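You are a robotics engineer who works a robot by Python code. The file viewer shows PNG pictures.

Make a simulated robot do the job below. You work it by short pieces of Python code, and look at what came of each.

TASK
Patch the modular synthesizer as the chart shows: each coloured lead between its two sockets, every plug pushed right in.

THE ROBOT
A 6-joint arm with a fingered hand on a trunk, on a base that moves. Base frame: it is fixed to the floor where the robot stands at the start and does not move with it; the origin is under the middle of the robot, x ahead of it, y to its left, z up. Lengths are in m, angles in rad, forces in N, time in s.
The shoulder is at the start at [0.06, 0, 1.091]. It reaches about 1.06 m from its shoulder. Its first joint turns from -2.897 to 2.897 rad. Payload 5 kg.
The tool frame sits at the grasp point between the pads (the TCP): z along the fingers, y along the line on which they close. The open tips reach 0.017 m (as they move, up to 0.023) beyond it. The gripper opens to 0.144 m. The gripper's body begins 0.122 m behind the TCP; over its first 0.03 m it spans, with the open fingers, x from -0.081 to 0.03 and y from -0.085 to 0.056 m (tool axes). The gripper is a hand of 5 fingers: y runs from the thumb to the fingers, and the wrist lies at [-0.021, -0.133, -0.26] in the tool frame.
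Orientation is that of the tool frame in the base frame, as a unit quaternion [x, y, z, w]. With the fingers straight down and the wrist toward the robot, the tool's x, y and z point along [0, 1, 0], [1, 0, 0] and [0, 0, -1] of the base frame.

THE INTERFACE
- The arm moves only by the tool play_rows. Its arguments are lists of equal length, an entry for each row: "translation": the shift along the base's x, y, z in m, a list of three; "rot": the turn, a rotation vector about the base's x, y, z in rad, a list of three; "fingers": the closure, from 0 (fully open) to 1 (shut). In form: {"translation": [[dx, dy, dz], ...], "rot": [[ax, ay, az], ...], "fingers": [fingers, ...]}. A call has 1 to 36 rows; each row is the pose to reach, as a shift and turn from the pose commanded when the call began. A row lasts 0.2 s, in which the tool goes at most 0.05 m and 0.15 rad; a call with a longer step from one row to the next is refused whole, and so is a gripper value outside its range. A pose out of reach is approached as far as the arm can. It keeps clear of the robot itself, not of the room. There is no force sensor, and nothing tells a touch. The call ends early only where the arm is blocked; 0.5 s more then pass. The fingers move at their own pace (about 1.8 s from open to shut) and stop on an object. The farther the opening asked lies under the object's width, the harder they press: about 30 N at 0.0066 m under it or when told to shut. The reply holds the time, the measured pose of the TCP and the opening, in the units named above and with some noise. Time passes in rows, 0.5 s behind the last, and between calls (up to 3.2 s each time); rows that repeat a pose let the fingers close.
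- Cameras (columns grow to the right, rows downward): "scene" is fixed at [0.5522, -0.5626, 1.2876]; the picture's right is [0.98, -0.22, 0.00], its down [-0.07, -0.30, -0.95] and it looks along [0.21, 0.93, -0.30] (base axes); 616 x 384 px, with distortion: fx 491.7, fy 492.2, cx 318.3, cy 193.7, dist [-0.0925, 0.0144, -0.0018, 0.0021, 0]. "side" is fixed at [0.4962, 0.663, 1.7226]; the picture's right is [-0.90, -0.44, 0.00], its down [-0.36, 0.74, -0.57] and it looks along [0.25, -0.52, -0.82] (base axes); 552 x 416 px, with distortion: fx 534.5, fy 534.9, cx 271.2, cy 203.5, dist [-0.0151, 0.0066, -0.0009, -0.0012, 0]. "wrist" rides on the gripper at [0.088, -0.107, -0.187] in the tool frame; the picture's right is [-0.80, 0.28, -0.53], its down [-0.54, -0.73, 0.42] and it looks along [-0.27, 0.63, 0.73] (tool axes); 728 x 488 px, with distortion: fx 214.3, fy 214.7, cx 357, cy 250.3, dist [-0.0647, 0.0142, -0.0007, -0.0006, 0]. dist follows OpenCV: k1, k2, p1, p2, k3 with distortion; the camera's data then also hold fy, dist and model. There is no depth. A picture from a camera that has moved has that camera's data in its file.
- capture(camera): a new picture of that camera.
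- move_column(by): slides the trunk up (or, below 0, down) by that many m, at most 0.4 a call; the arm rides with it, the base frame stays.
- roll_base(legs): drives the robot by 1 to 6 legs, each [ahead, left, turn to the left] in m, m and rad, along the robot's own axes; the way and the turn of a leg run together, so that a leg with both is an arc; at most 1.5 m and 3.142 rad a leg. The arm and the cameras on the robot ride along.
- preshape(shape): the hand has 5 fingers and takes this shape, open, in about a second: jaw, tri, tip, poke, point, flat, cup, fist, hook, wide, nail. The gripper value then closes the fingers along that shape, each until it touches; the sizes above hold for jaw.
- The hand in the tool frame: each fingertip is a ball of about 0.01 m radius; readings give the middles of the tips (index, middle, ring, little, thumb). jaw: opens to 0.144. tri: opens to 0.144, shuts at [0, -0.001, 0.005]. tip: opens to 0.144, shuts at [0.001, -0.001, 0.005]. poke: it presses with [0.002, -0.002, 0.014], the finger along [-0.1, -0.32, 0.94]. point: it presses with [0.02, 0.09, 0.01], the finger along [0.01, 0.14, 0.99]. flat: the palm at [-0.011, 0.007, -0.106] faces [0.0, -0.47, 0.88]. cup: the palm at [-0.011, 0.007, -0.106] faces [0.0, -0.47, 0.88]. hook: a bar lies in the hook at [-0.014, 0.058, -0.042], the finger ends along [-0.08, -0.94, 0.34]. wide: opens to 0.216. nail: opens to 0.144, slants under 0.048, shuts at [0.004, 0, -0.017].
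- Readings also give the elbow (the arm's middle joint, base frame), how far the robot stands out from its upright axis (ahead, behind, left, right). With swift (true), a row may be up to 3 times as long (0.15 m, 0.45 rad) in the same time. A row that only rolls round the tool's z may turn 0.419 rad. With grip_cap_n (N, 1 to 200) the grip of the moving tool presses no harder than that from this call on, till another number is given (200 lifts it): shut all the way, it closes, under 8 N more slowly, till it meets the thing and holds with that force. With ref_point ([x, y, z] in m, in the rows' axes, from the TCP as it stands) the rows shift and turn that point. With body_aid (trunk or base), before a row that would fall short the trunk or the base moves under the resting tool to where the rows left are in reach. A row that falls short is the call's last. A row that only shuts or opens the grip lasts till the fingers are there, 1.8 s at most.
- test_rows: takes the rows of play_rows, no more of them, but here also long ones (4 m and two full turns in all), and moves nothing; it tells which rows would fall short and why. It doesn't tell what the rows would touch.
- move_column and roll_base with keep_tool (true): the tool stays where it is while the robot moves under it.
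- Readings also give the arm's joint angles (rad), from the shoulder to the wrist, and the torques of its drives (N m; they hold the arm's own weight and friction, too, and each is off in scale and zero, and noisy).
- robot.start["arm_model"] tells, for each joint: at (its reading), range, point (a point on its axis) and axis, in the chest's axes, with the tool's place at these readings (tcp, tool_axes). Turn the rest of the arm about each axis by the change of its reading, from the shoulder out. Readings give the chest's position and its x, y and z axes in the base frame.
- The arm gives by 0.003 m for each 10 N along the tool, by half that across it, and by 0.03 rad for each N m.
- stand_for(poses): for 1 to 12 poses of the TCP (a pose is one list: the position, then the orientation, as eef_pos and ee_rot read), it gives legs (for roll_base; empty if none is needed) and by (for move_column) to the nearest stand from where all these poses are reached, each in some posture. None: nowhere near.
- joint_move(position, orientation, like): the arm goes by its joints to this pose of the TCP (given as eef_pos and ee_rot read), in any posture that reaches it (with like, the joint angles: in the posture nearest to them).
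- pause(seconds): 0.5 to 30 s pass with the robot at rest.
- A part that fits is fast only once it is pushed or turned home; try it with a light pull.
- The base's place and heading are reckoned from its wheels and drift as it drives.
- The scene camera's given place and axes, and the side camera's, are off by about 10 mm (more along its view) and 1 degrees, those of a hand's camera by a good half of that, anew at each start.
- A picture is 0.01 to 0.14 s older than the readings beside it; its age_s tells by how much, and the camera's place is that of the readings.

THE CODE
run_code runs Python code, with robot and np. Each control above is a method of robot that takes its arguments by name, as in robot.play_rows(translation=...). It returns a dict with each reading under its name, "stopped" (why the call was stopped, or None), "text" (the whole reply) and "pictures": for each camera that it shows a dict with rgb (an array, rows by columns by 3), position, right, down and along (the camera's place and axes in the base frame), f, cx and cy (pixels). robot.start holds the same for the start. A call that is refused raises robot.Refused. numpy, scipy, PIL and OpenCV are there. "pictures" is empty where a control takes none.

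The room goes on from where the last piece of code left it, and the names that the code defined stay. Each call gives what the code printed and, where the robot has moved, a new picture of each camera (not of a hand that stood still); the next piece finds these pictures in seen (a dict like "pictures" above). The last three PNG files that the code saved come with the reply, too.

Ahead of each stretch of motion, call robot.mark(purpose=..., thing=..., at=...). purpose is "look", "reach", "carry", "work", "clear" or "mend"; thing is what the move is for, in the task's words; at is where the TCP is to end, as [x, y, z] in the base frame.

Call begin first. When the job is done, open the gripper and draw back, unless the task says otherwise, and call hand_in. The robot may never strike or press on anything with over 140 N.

Request:
begin()

```text
The code runs in /workdir/runs/start0.
clock: 0.0
eef_pos: [0.5336, 0.0763, 1.1913]
ee_rot: [0.708, 0.706, 0.0, 0.0]
opening: 0.1437
shape: jaw
fingertips: [[0.0093, 0.0809, 0.0048], [-0.0161, 0.0812, 0.0059], [-0.0392, 0.0831, 0.0002], [-0.0607, 0.0797, -0.0263], [-0.0005, -0.083, 0.0026]]
joint angles: [-0.161, -0.304, 0.0, 1.943, -0.398, 1.014, -0.059]
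joint torques: [0.15, -13.81, -0.63, -18.4, -0.35, -2.18, 0.15]
elbow: [-0.0102, -0.0098, 1.4401]
trunk travel left (down, up): [-0.5, 0.09]
robot x, y, heading: [0.0013, -0.0009, 0.002]
stands out: [0.641, 0.319, 0.319, 0.319]
chest position: [0.0003, 0.0004, 1.0904]
chest axes: [[1.0, 0.0, -0.0004], [0.0, 1.0, -0.0005], [0.0004, 0.0005, 1.0]]
at 0 s; pictures: scene, wrist, side
```

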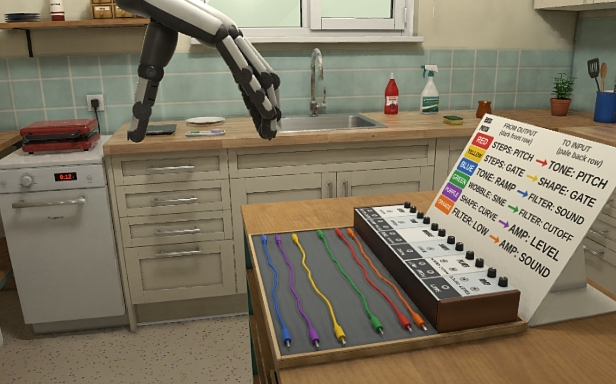

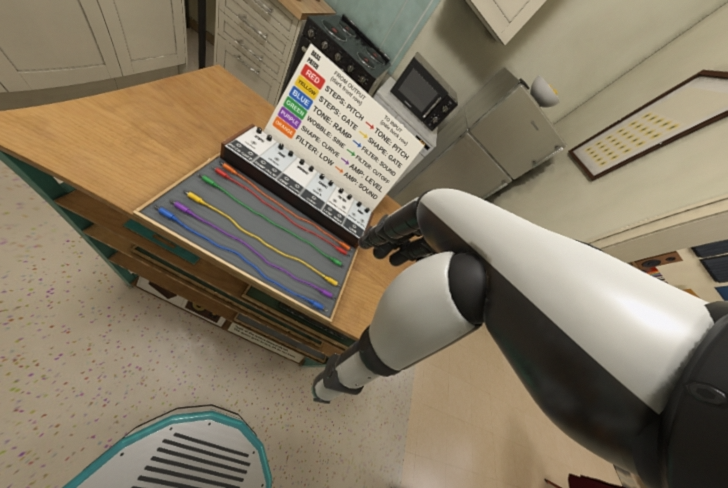

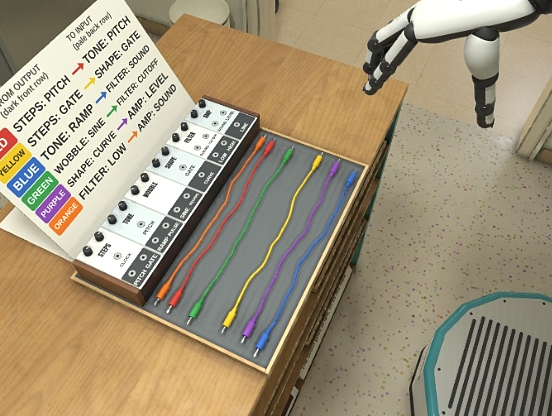

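```python
import cv2, json
from PIL import Image
print(robot.start.keys())
for k,v in robot.start.items():
    if k not in('pictures','text'): print(k, v)
for n,p in robot.start['pictures'].items():
    print(n,{k:v for k,v in p.items() if k!='rgb'})
def up(rgb,box,s,name):
    x0,y0,x1,y1=box
    im=Image.fromarray(rgb).crop(box).resize((int((x1-x0)*s),int((y1-y0)*s)),Image.LANCZOS)
    im.save(name)
P=robot.start['pictures']
up(P['scene']['rgb'],(230,100,616,384),3.5,'a.png')
up(P['side']['rgb'],(0,0,400,380),3.5,'b.png')
up(P['wrist']['rgb'],(120,30,440,330),4,'c.png')
```

```text
dict_keys(['stopped', 'text', 'clock', 'eef_pos', 'ee_rot', 'opening', 'shape', 'fingertips', 'joint angles', 'joint torques', 'elbow', 'trunk travel left (down, up)', 'robot x, y, heading', 'stands out', 'chest position', 'chest axes', 'pictures', 'arm_model'])
stopped None
clock 0.0
eef_pos [0.5336, 0.0763, 1.1913]
ee_rot [0.708, 0.706, 0.0, 0.0]
opening 0.1437
shape jaw
fingertips [[0.0093, 0.0809, 0.0048], [-0.0161, 0.0812, 0.0059], [-0.0392, 0.0831, 0.0002], [-0.0607, 0.0797, -0.0263], [-0.0005, -0.083, 0.0026]]
joint angles [-0.161, -0.304, 0.0, 1.943, -0.398, 1.014, -0.059]
joint torques [0.15, -13.81, -0.63, -18.4, -0.35, -2.18, 0.15]
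elbow [-0.0102, -0.0098, 1.4401]
trunk travel left (down, up) [-0.5, 0.09]
robot x, y, heading [0.0013, -0.0009, 0.002]
stands out [0.641, 0.319, 0.319, 0.319]
chest position [0.0003, 0.0004, 1.0904]
chest axes [[1.0, 0.0, -0.0004], [0.0, 1.0, -0.0005], [0.0004, 0.0005, 1.0]]
arm_model {'at': [-0.16074, -0.30369, 0.0, 1.94185, -0.39794, 1.01369, -0.05899], 'range': [[-2.86234, 2.86234], [-1.46608, 2.05949], [0.0, 0.0], [0.03491, 2.56563], [-2.86234, 2.86234], [-2.86234, 2.86234], [-3.00197, 3.00197]], 'point': [[0.0597, -0.0005, -0.1714], [0.0596, -0.0006, 0.0003], [0.0282, -0.0057, 0.1015], [-0.0081, -0.0117, 0.3495], [0.1238, 0.0097, 0.3797], [0.3986, 0.0542, 0.3611], [0.4407, 0.0542, 0.3052]], 'axis': [[0.0004, 0.0005, -1.0], [-0.16, 0.9871, 0.0005], [0.0, 0.0, 0.0], [-0.16, 0.9871, 0.0005], [0.9849, 0.1597, -0.0669], [0.3427, 0.8644, -0.368], [0.6023, 0.0001, -0.7983]], 'slides': [False, False, False, False, False, False, False], 'tcp': [0.5321, 0.0756, 0.101], 'tool_axes': [[0.0008, 1.0, 0.0006], [1.0, -0.0008, 0.0006], [0.0006, 0.0006, -1.0]]}
scene {'position': array([ 0.5522, -0.5626,  1.2876]), 'right': array([ 0.9761, -0.2174,  0.    ]), 'down': array([-0.0661, -0.2968, -0.9527]), 'along': array([ 0.2071,  0.9299, -0.304 ]), 'f': 491.7, 'cx': 318.3, 'cy': 193.7, 'fy': 492.2, 'dist': array([-0.0925,  0.0144, -0.0018,  0.0021,  0.    ]), 'model': 'radial', 'age_s': 0.023}
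wrist {'position': array([0.4273, 0.1648, 1.3784]), 'right': array([ 0.2842, -0.7962,  0.5342]), 'down': array([-0.7264, -0.5424, -0.422 ]), 'along': array([ 0.6257, -0.2682, -0.7325]), 'f': 214.3, 'cx': 357.0, 'cy': 250.3, 'fy': 214.7, 'dist': array([-0.0647,  0.0142, -0.0007, -0.0006,  0.    ]), 'model': 'radial', 'age_s': 0.025}
side {'position': array([0.4962, 0.663 , 1.7226]), 'right': array([-0.8997, -0.4366,  0.    ]), 'down': array([-0.3572,  0.7361, -0.575 ]), 'along': array([ 0.251 , -0.5173, -0.8181]), 'f': 534.5, 'cx': 271.2, 'cy': 203.5, 'fy': 534.9, 'dist': array([-0.0151,  0.0066, -0.0009, -0.0012,  0.    ]), 'model': 'radial', 'age_s': 0.02}
at 0 s; pictures: a.png, b.png, c.png
```

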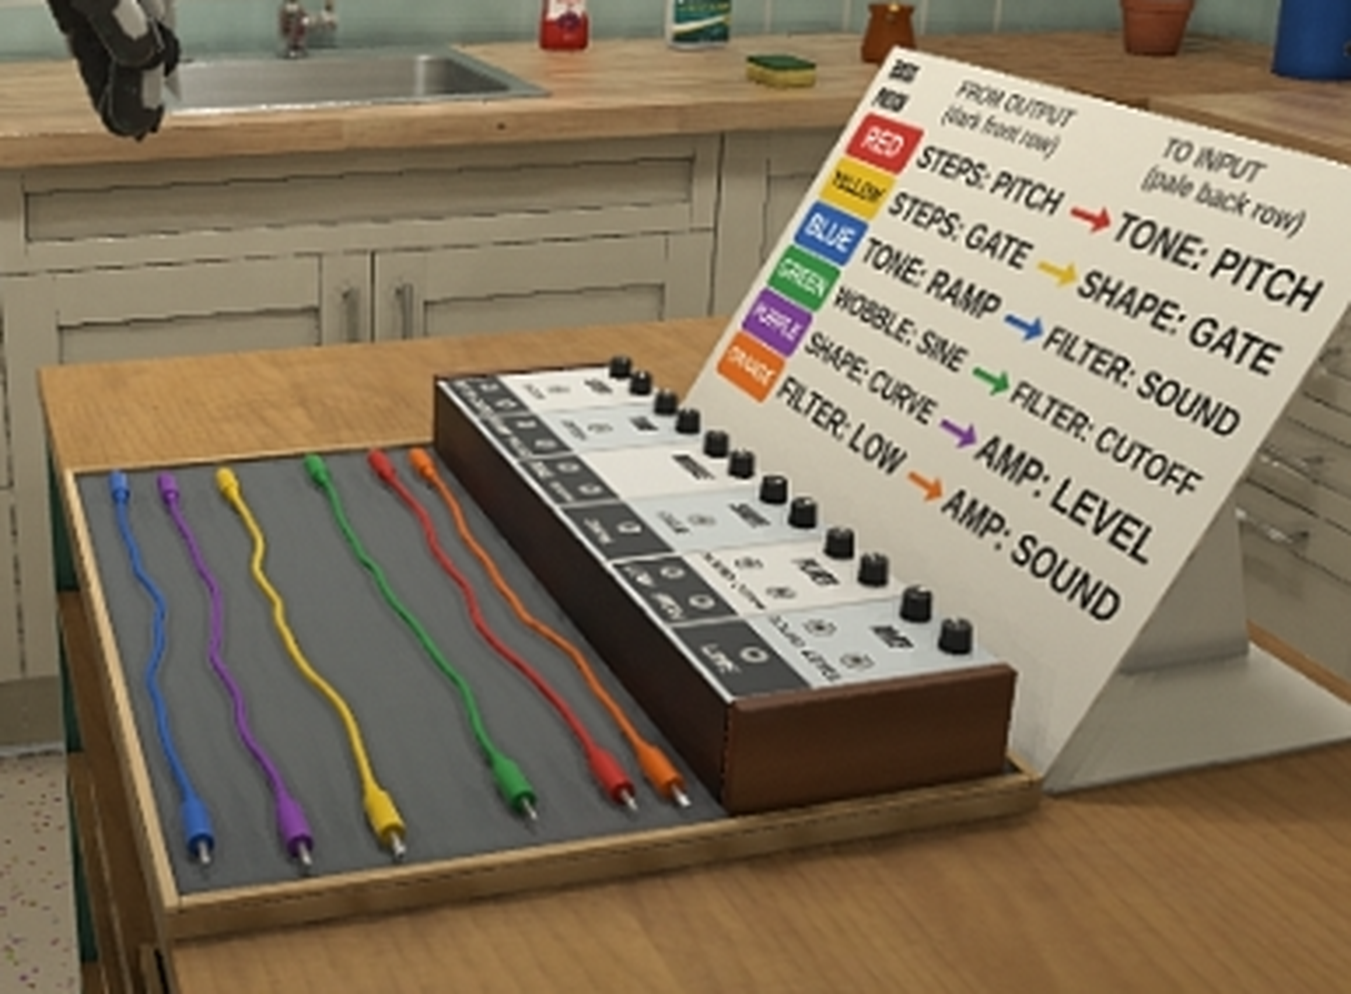

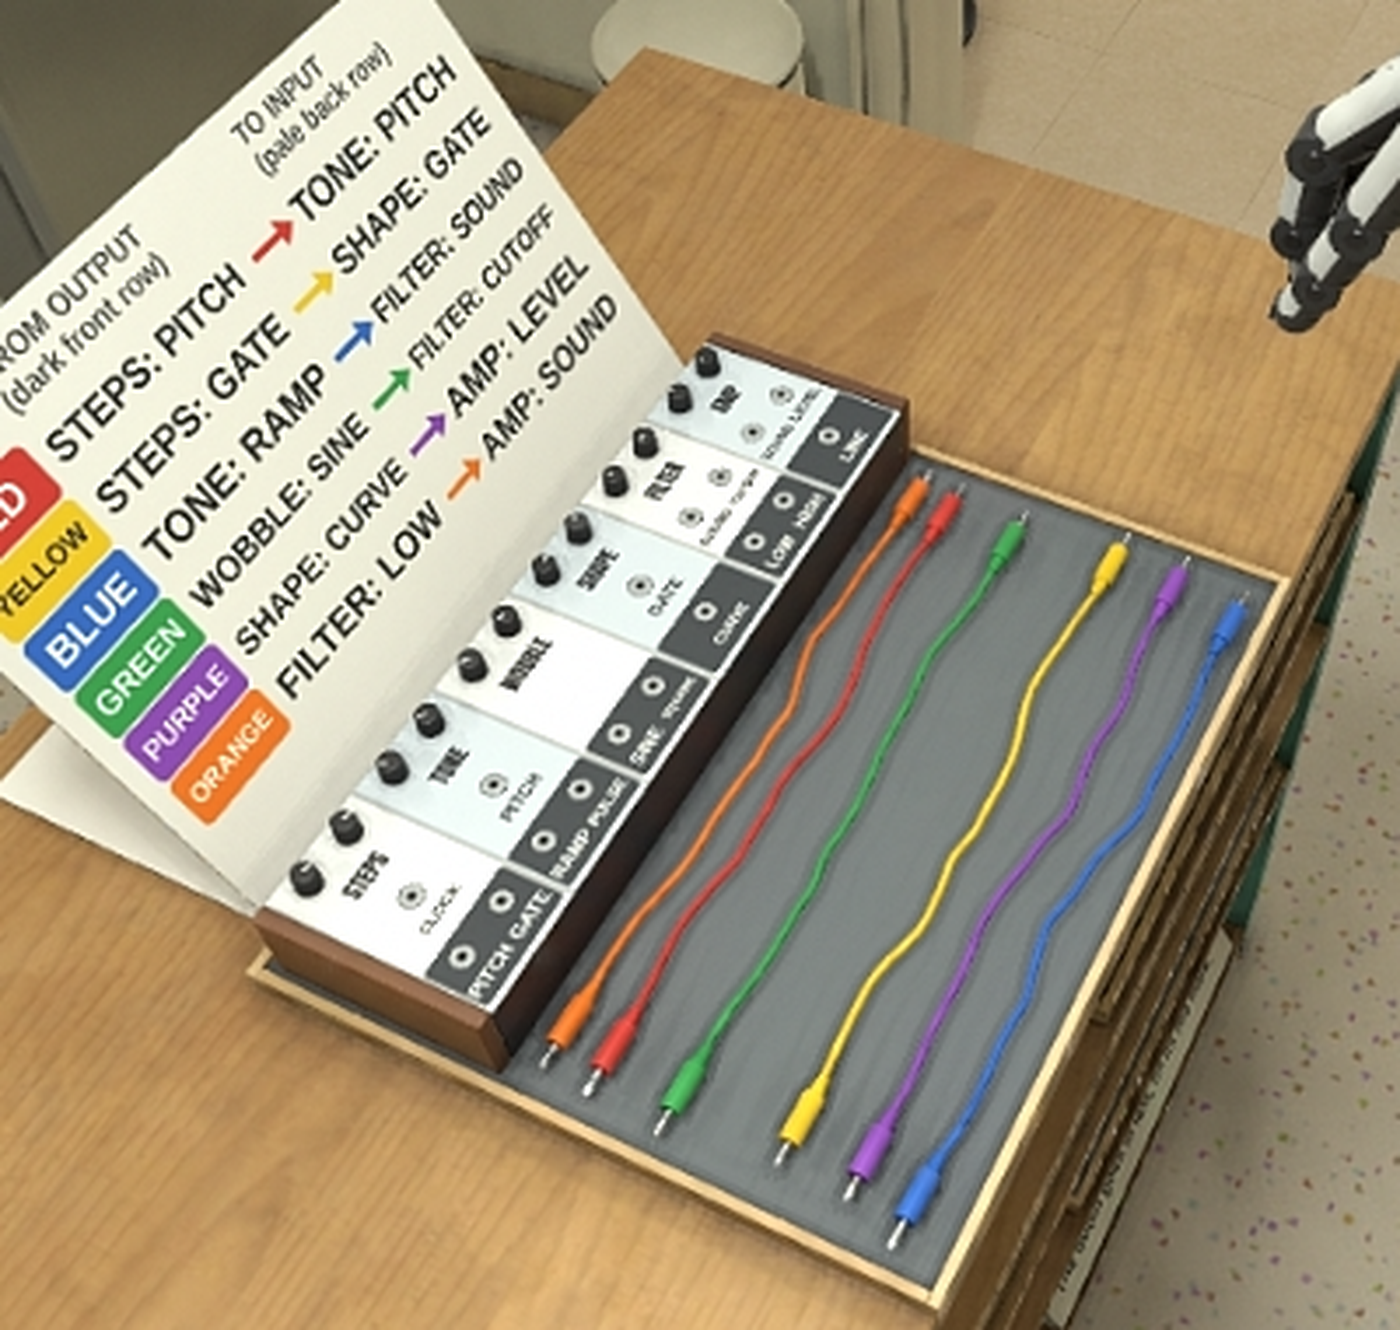

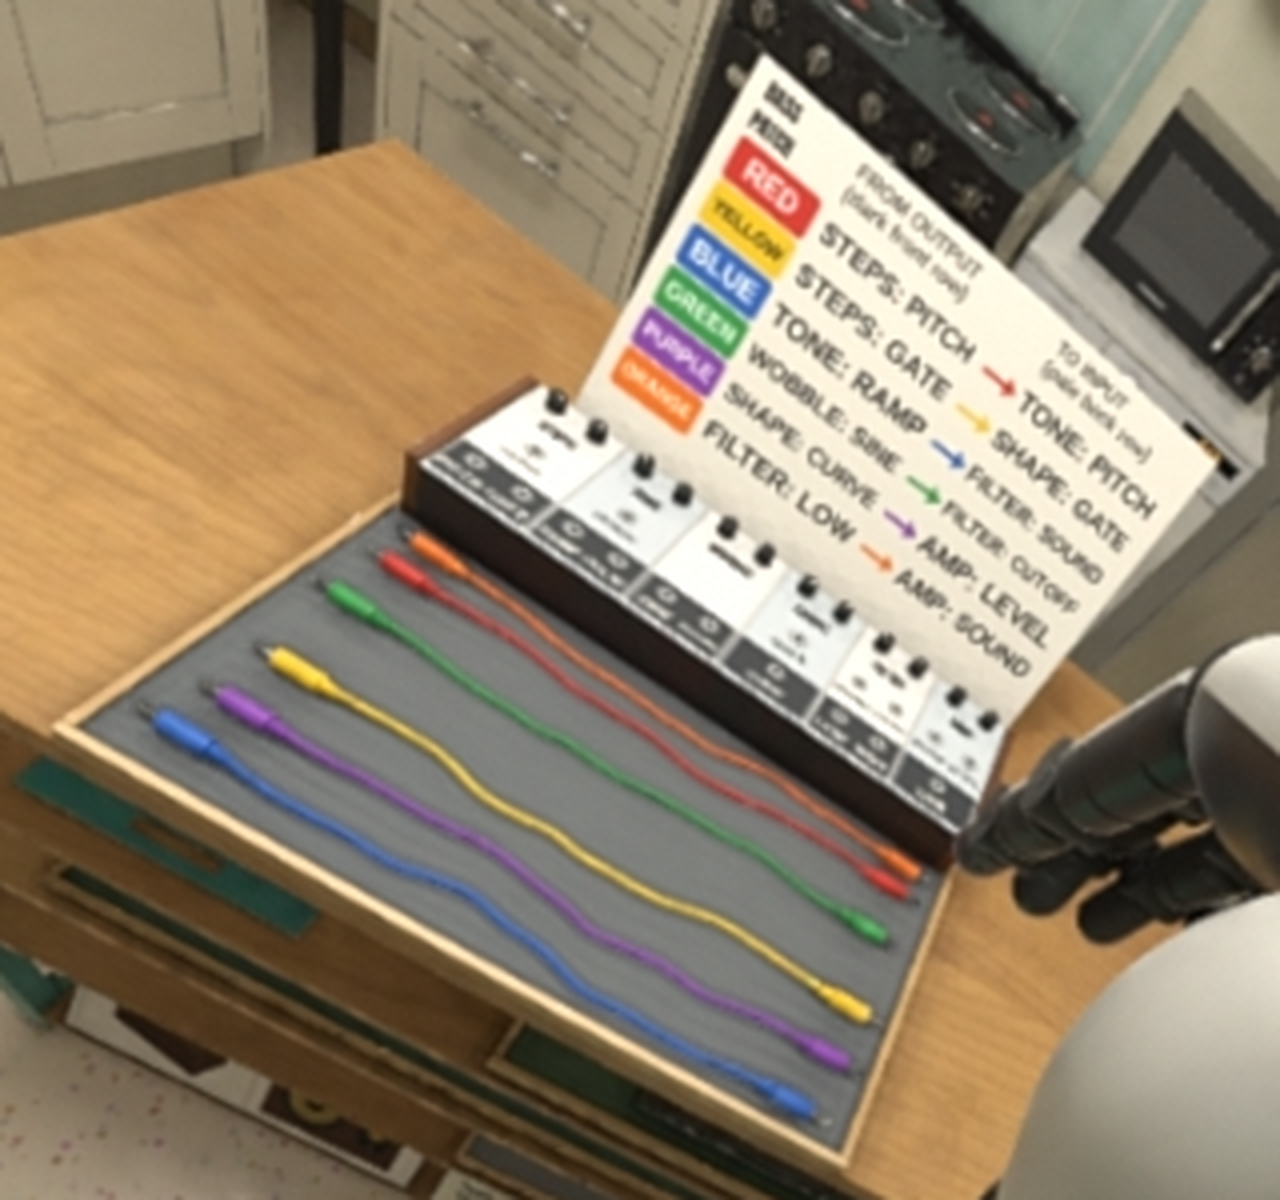

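```python
import time
def cap(cam):
    r=robot.capture(camera=cam)
    return r['pictures'][cam], r
def avg(cam,n=8):
    acc=None
    for i in range(n):
        p,r=cap(cam)
        a=p['rgb'].astype(np.float32)
        acc=a if acc is None else acc+a
    q=dict(p); q['rgb']=np.clip(acc/n+0.5,0,255).astype(np.uint8); q['f32']=acc/n
    return q
t=time.time()
p,r=cap('side'); print({k:v for k,v in r.items() if k!='pictures'}, time.time()-t)
A0={c:avg(c,10) for c in ['scene','side','wrist']}
print(time.time()-t)
p,r=cap('side'); print(r['text'])
up(A0['side']['rgb'],(60,190,210,330),9,'a.png')
up(A0['side']['rgb'],(140,85,290,225),9,'b.png')
up(A0['scene']['rgb'],(340,195,540,345),7,'c.png')
```

```text
{'stopped': None, 'text': 'taken', 'taken': ''} 1.0242390632629395
16.983327865600586
taken
at 0 s; pictures: a.png, b.png, c.png
```

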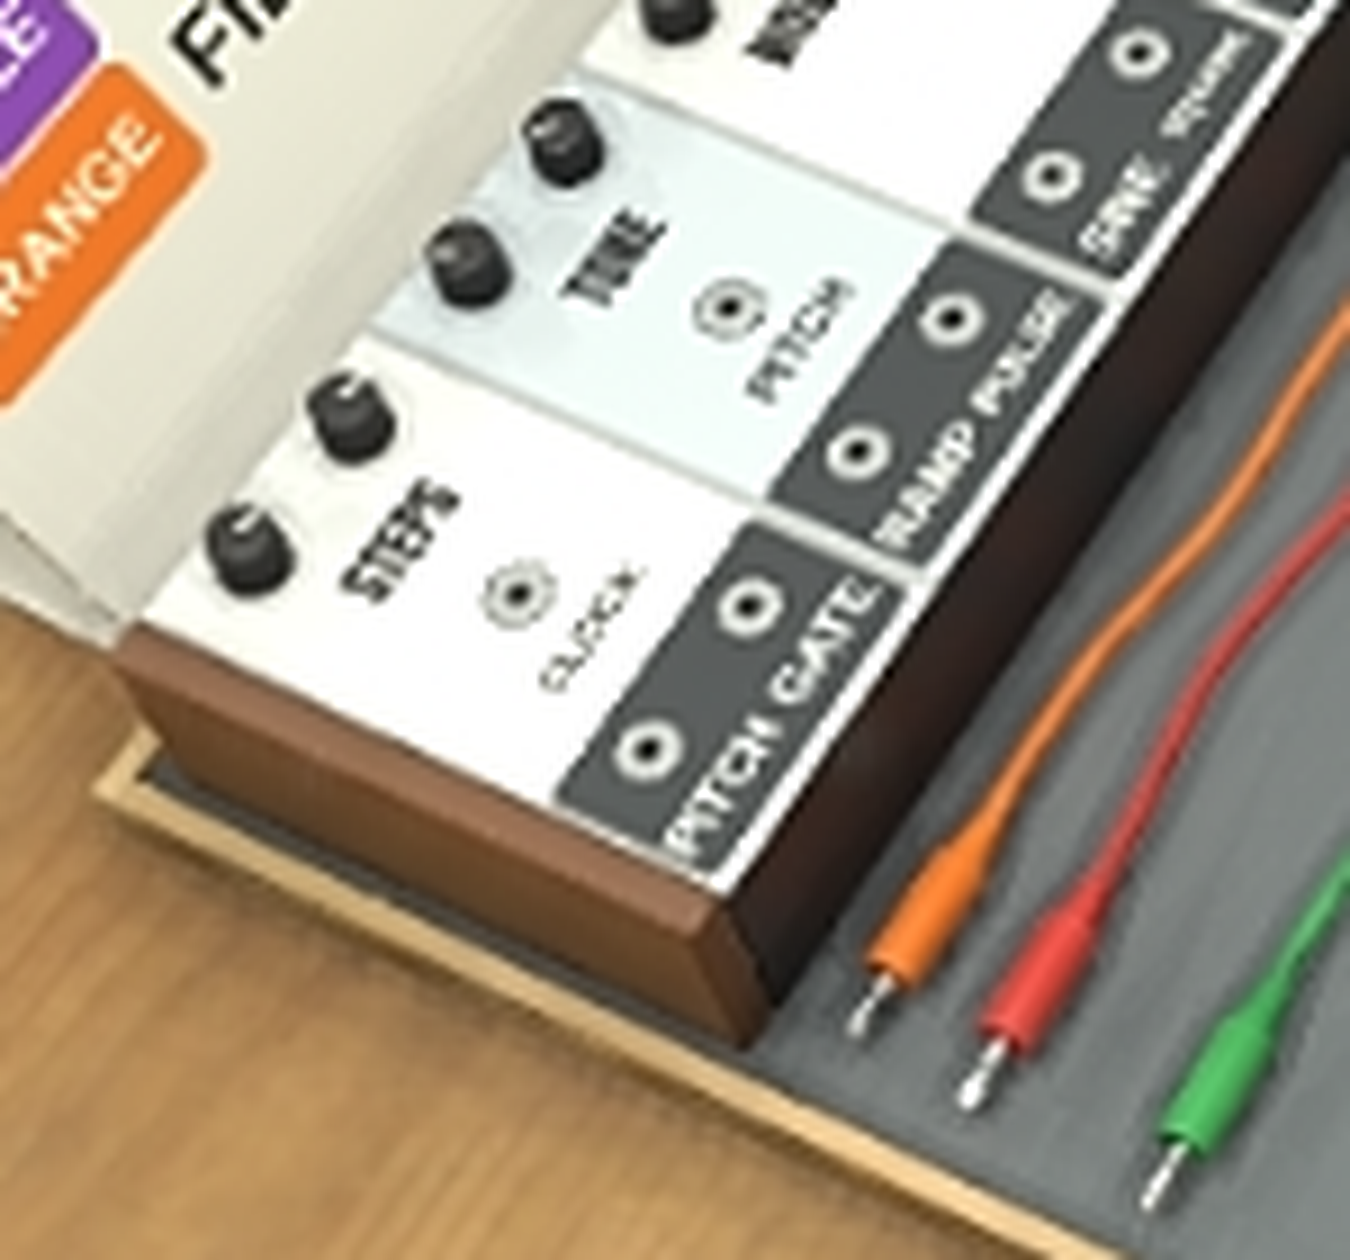

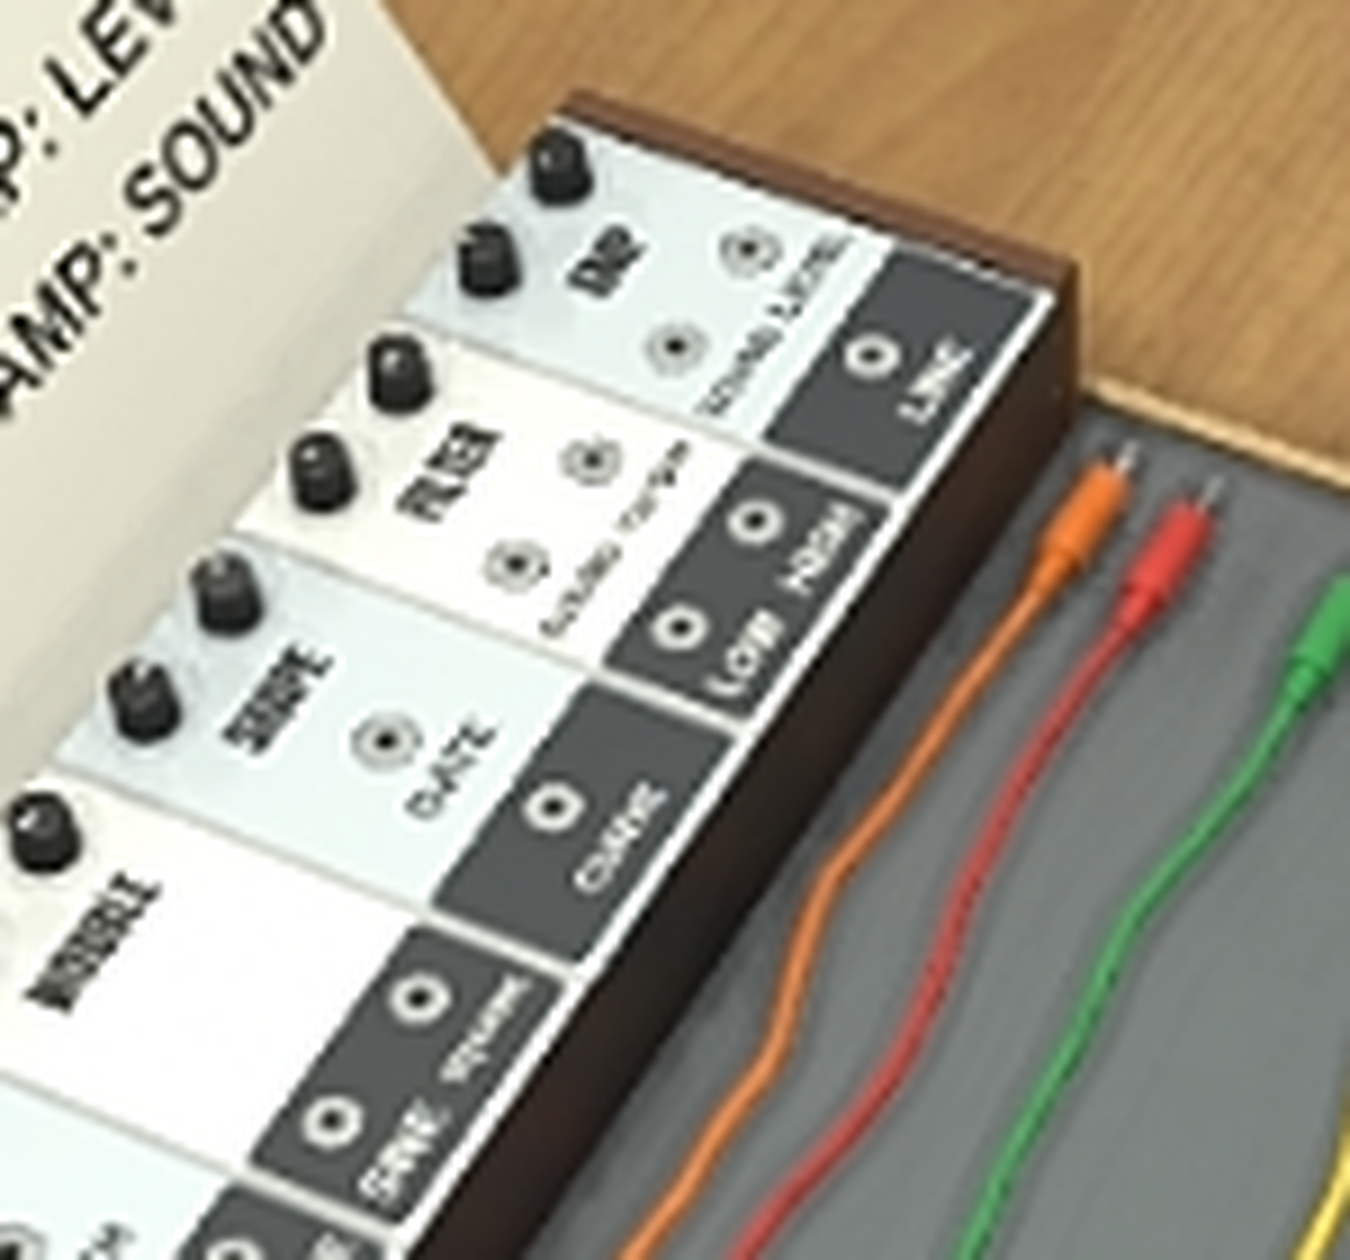

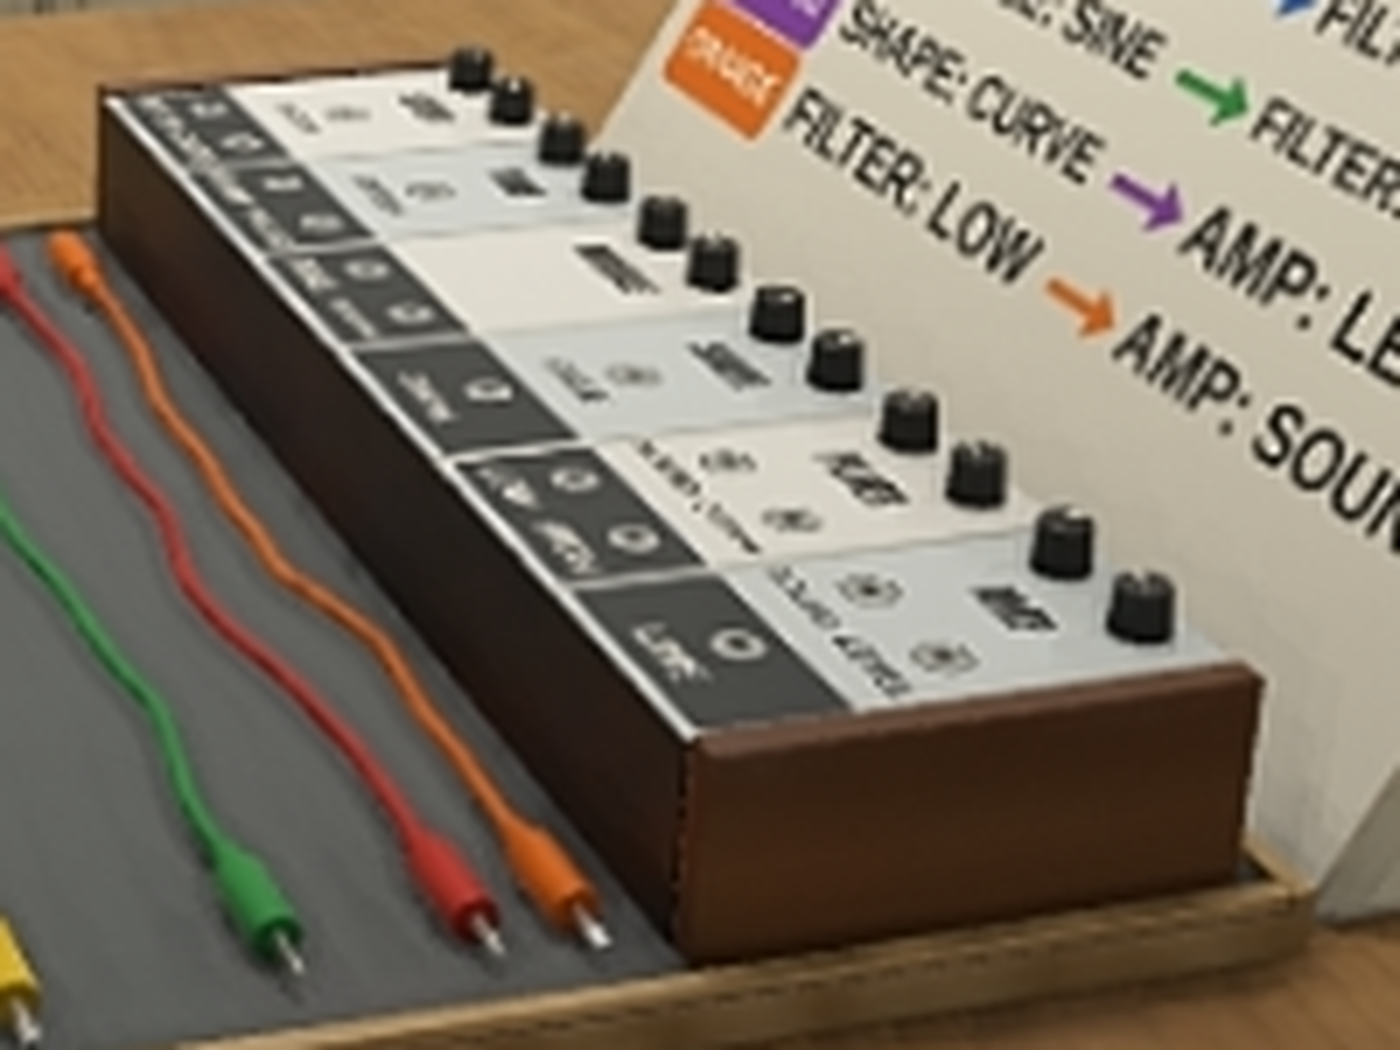

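```python
up(A0['wrist']['rgb'],(215,115,385,255),8,'a.png')
up(A0['side']['rgb'],(140,270,290,380),9,'b.png')
up(A0['side']['rgb'],(240,120,390,220),9,'c.png')
```

```text
at 0 s; pictures: a.png, b.png, c.png
```

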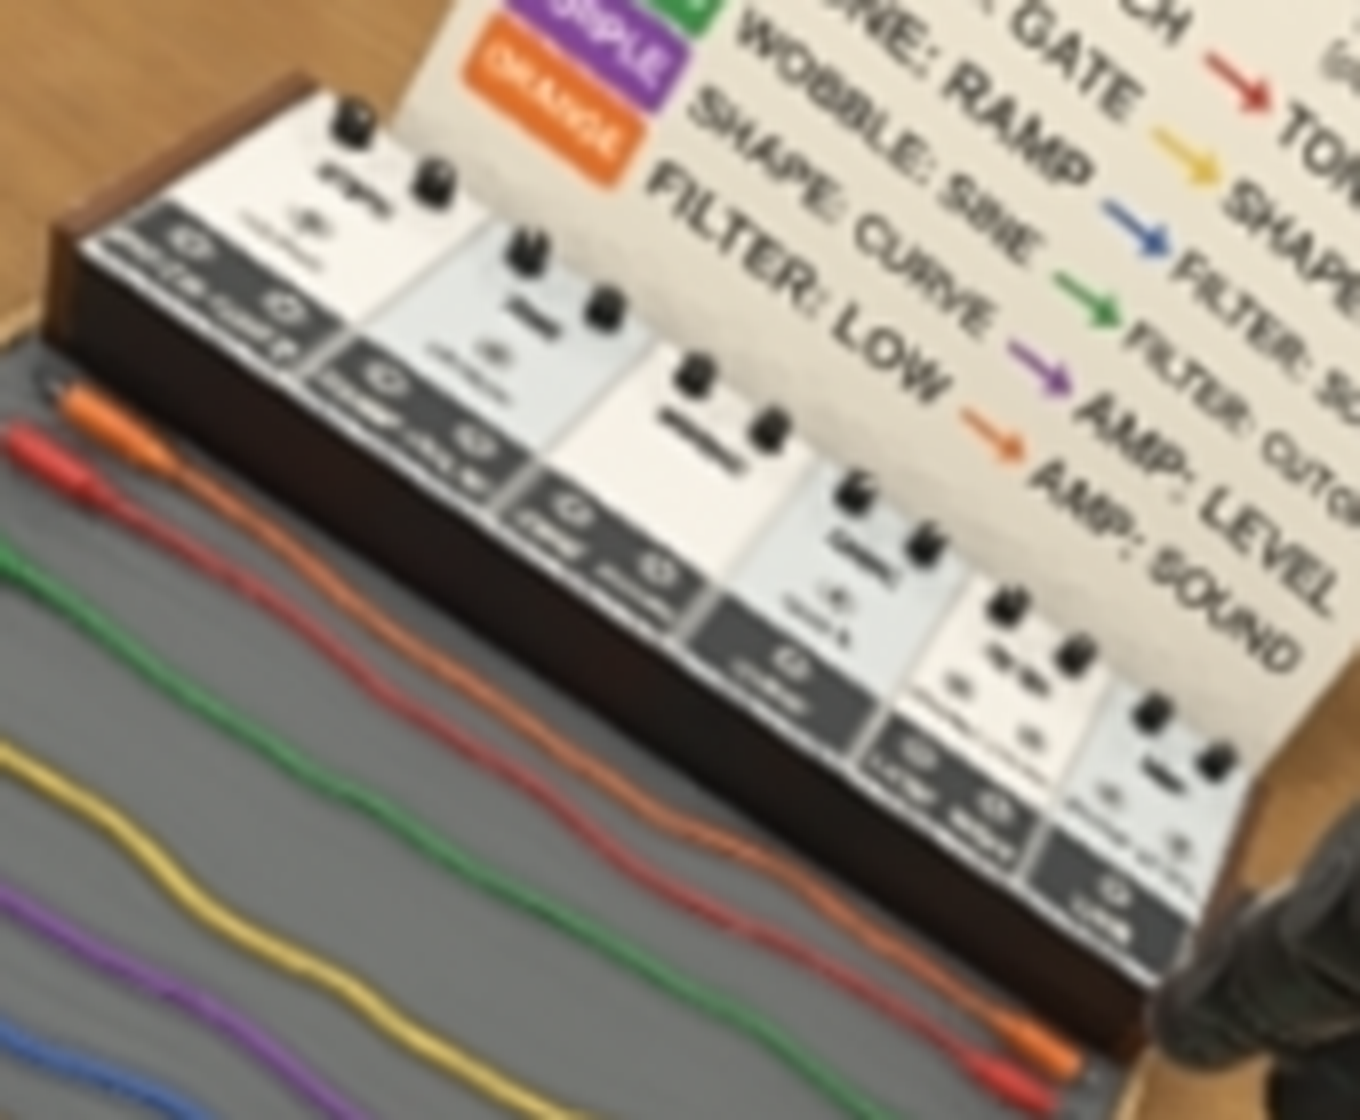

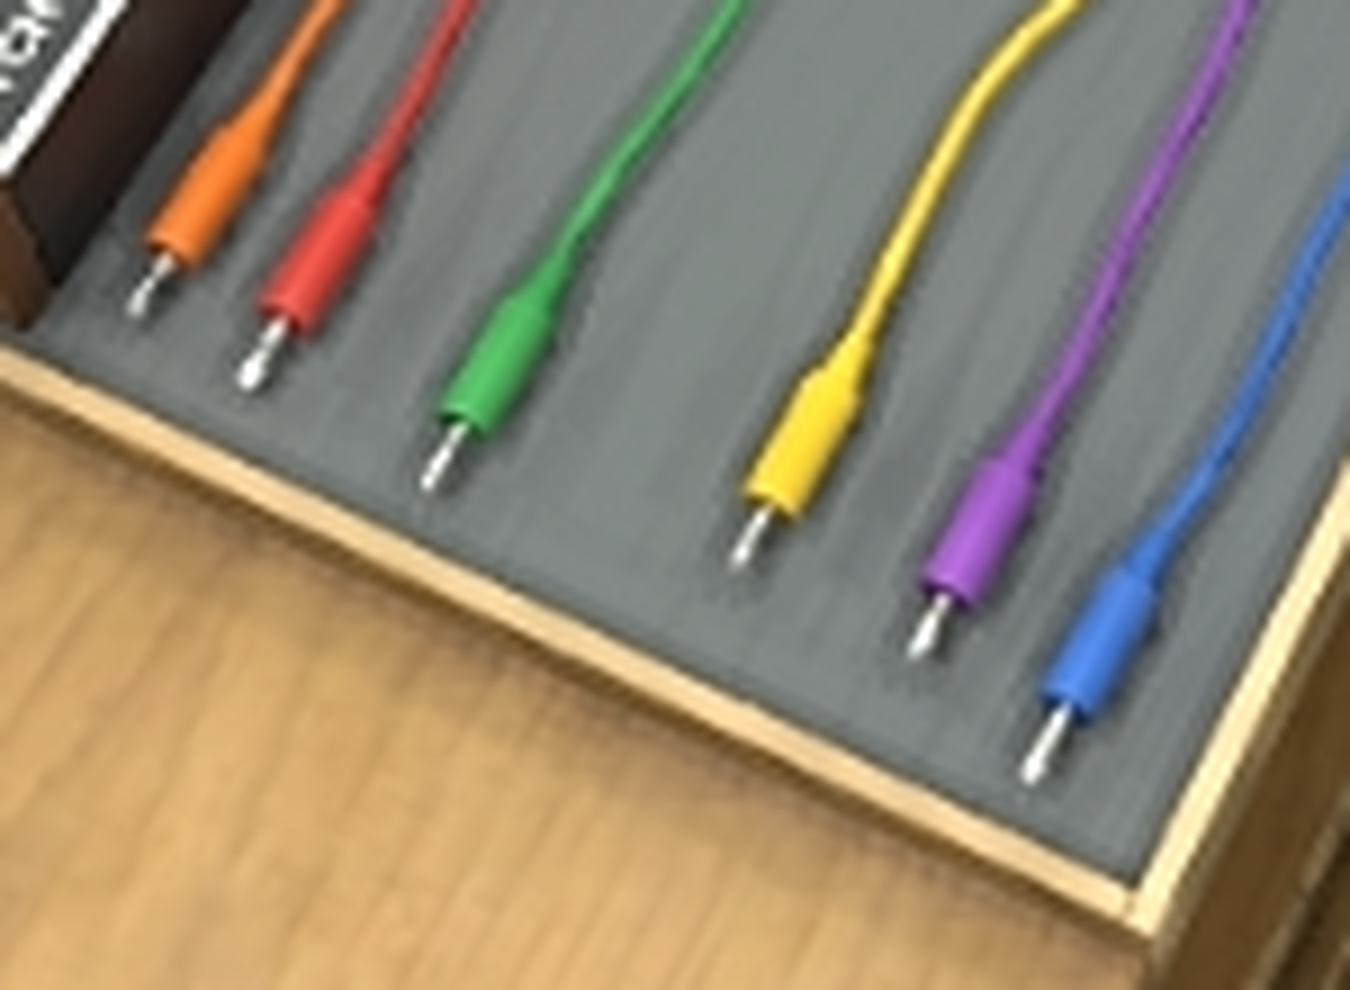

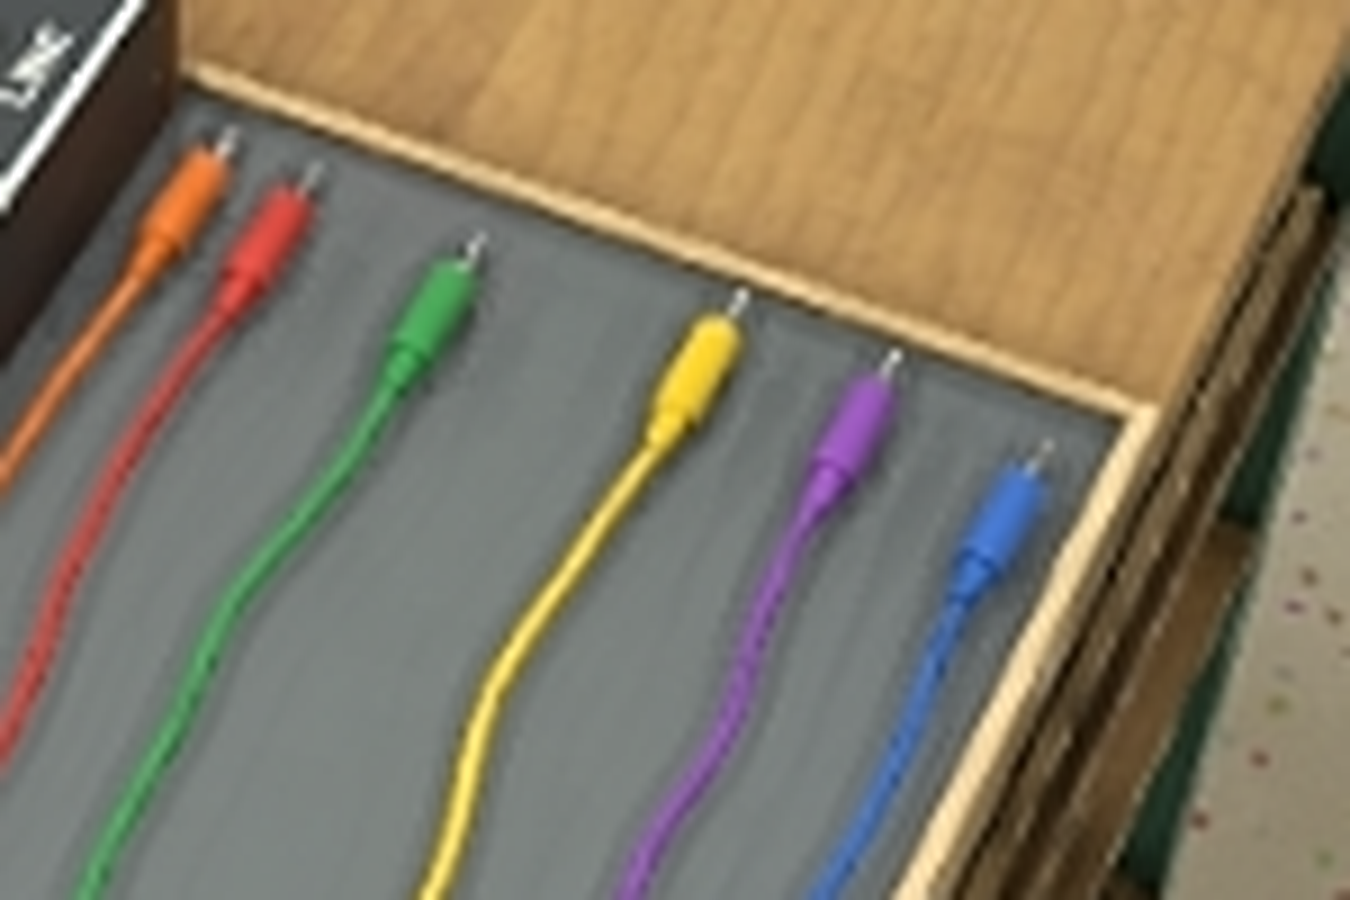

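```python
up(A0['scene']['rgb'],(260,290,440,380),8,'a.png')
up(A0['scene']['rgb'],(235,205,385,265),9,'b.png')
up(A0['wrist']['rgb'],(125,145,275,245),9,'c.png')
```

```text
at 0 s; pictures: a.png, b.png, c.png
```

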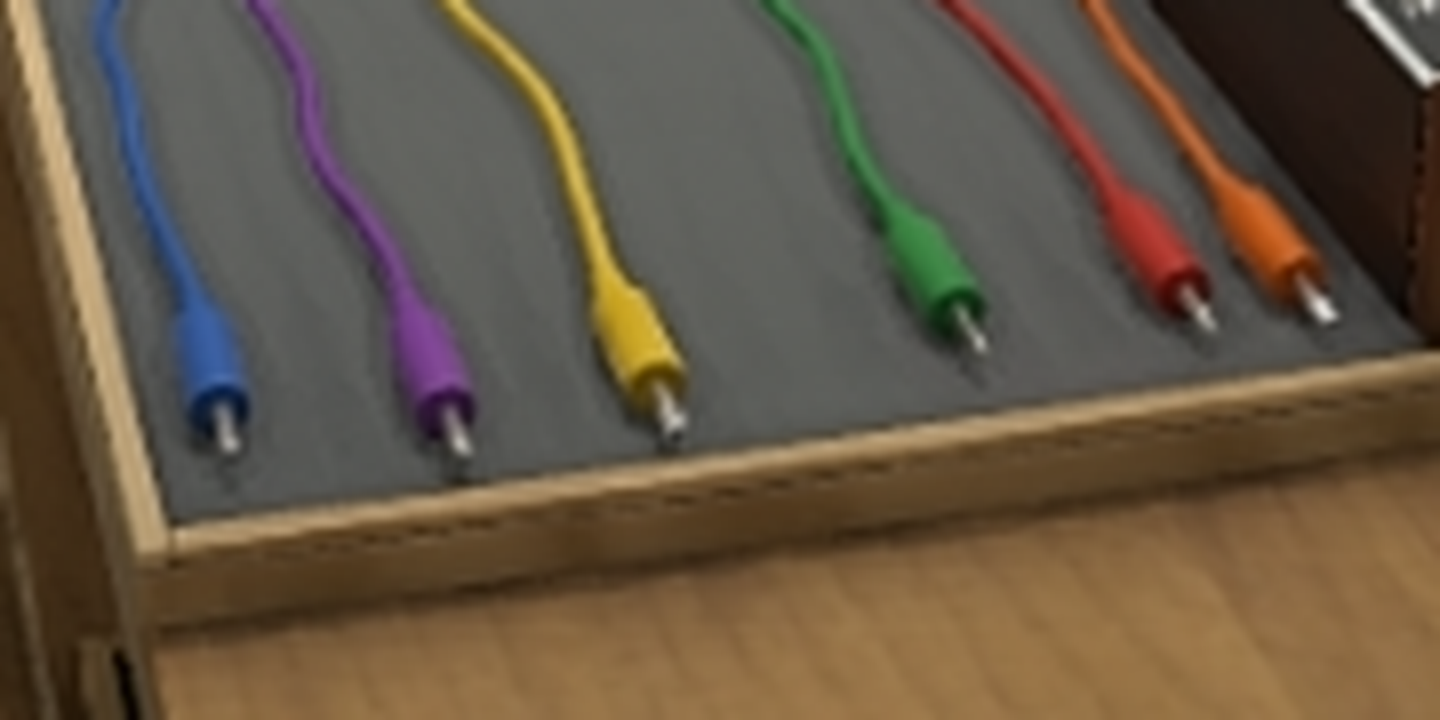

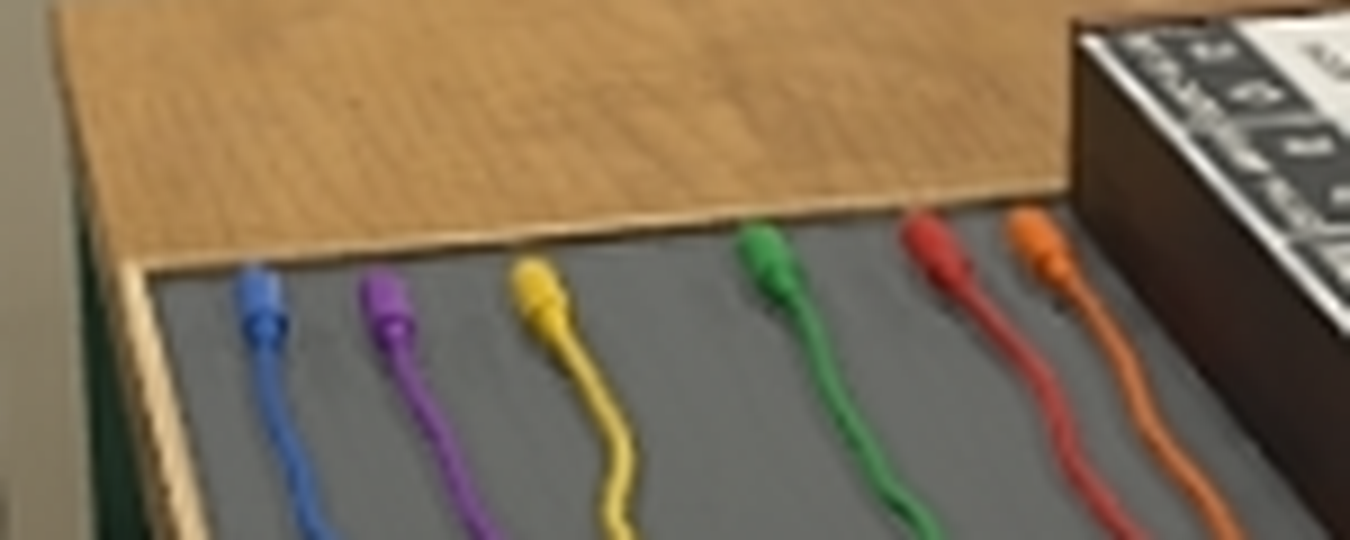

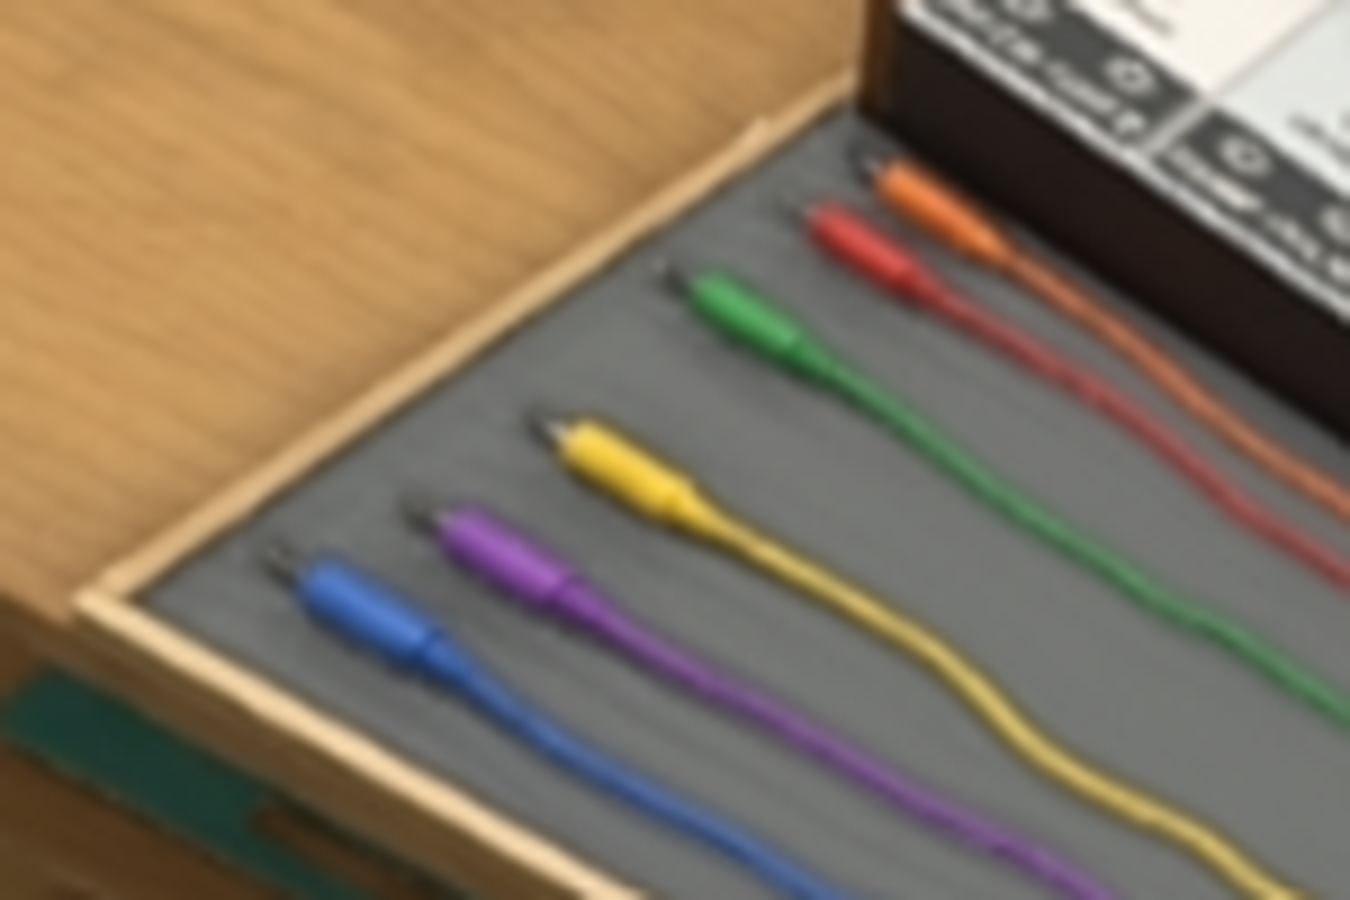

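```python
up(A0['scene']['rgb'],(100,0,320,160),6,'a.png')
up(A0['side']['rgb'],(340,0,552,140),6,'b.png')
up(A0['wrist']['rgb'],(280,215,380,330),9,'c.png')
```

```text
at 0 s; pictures: a.png, b.png, c.png
```

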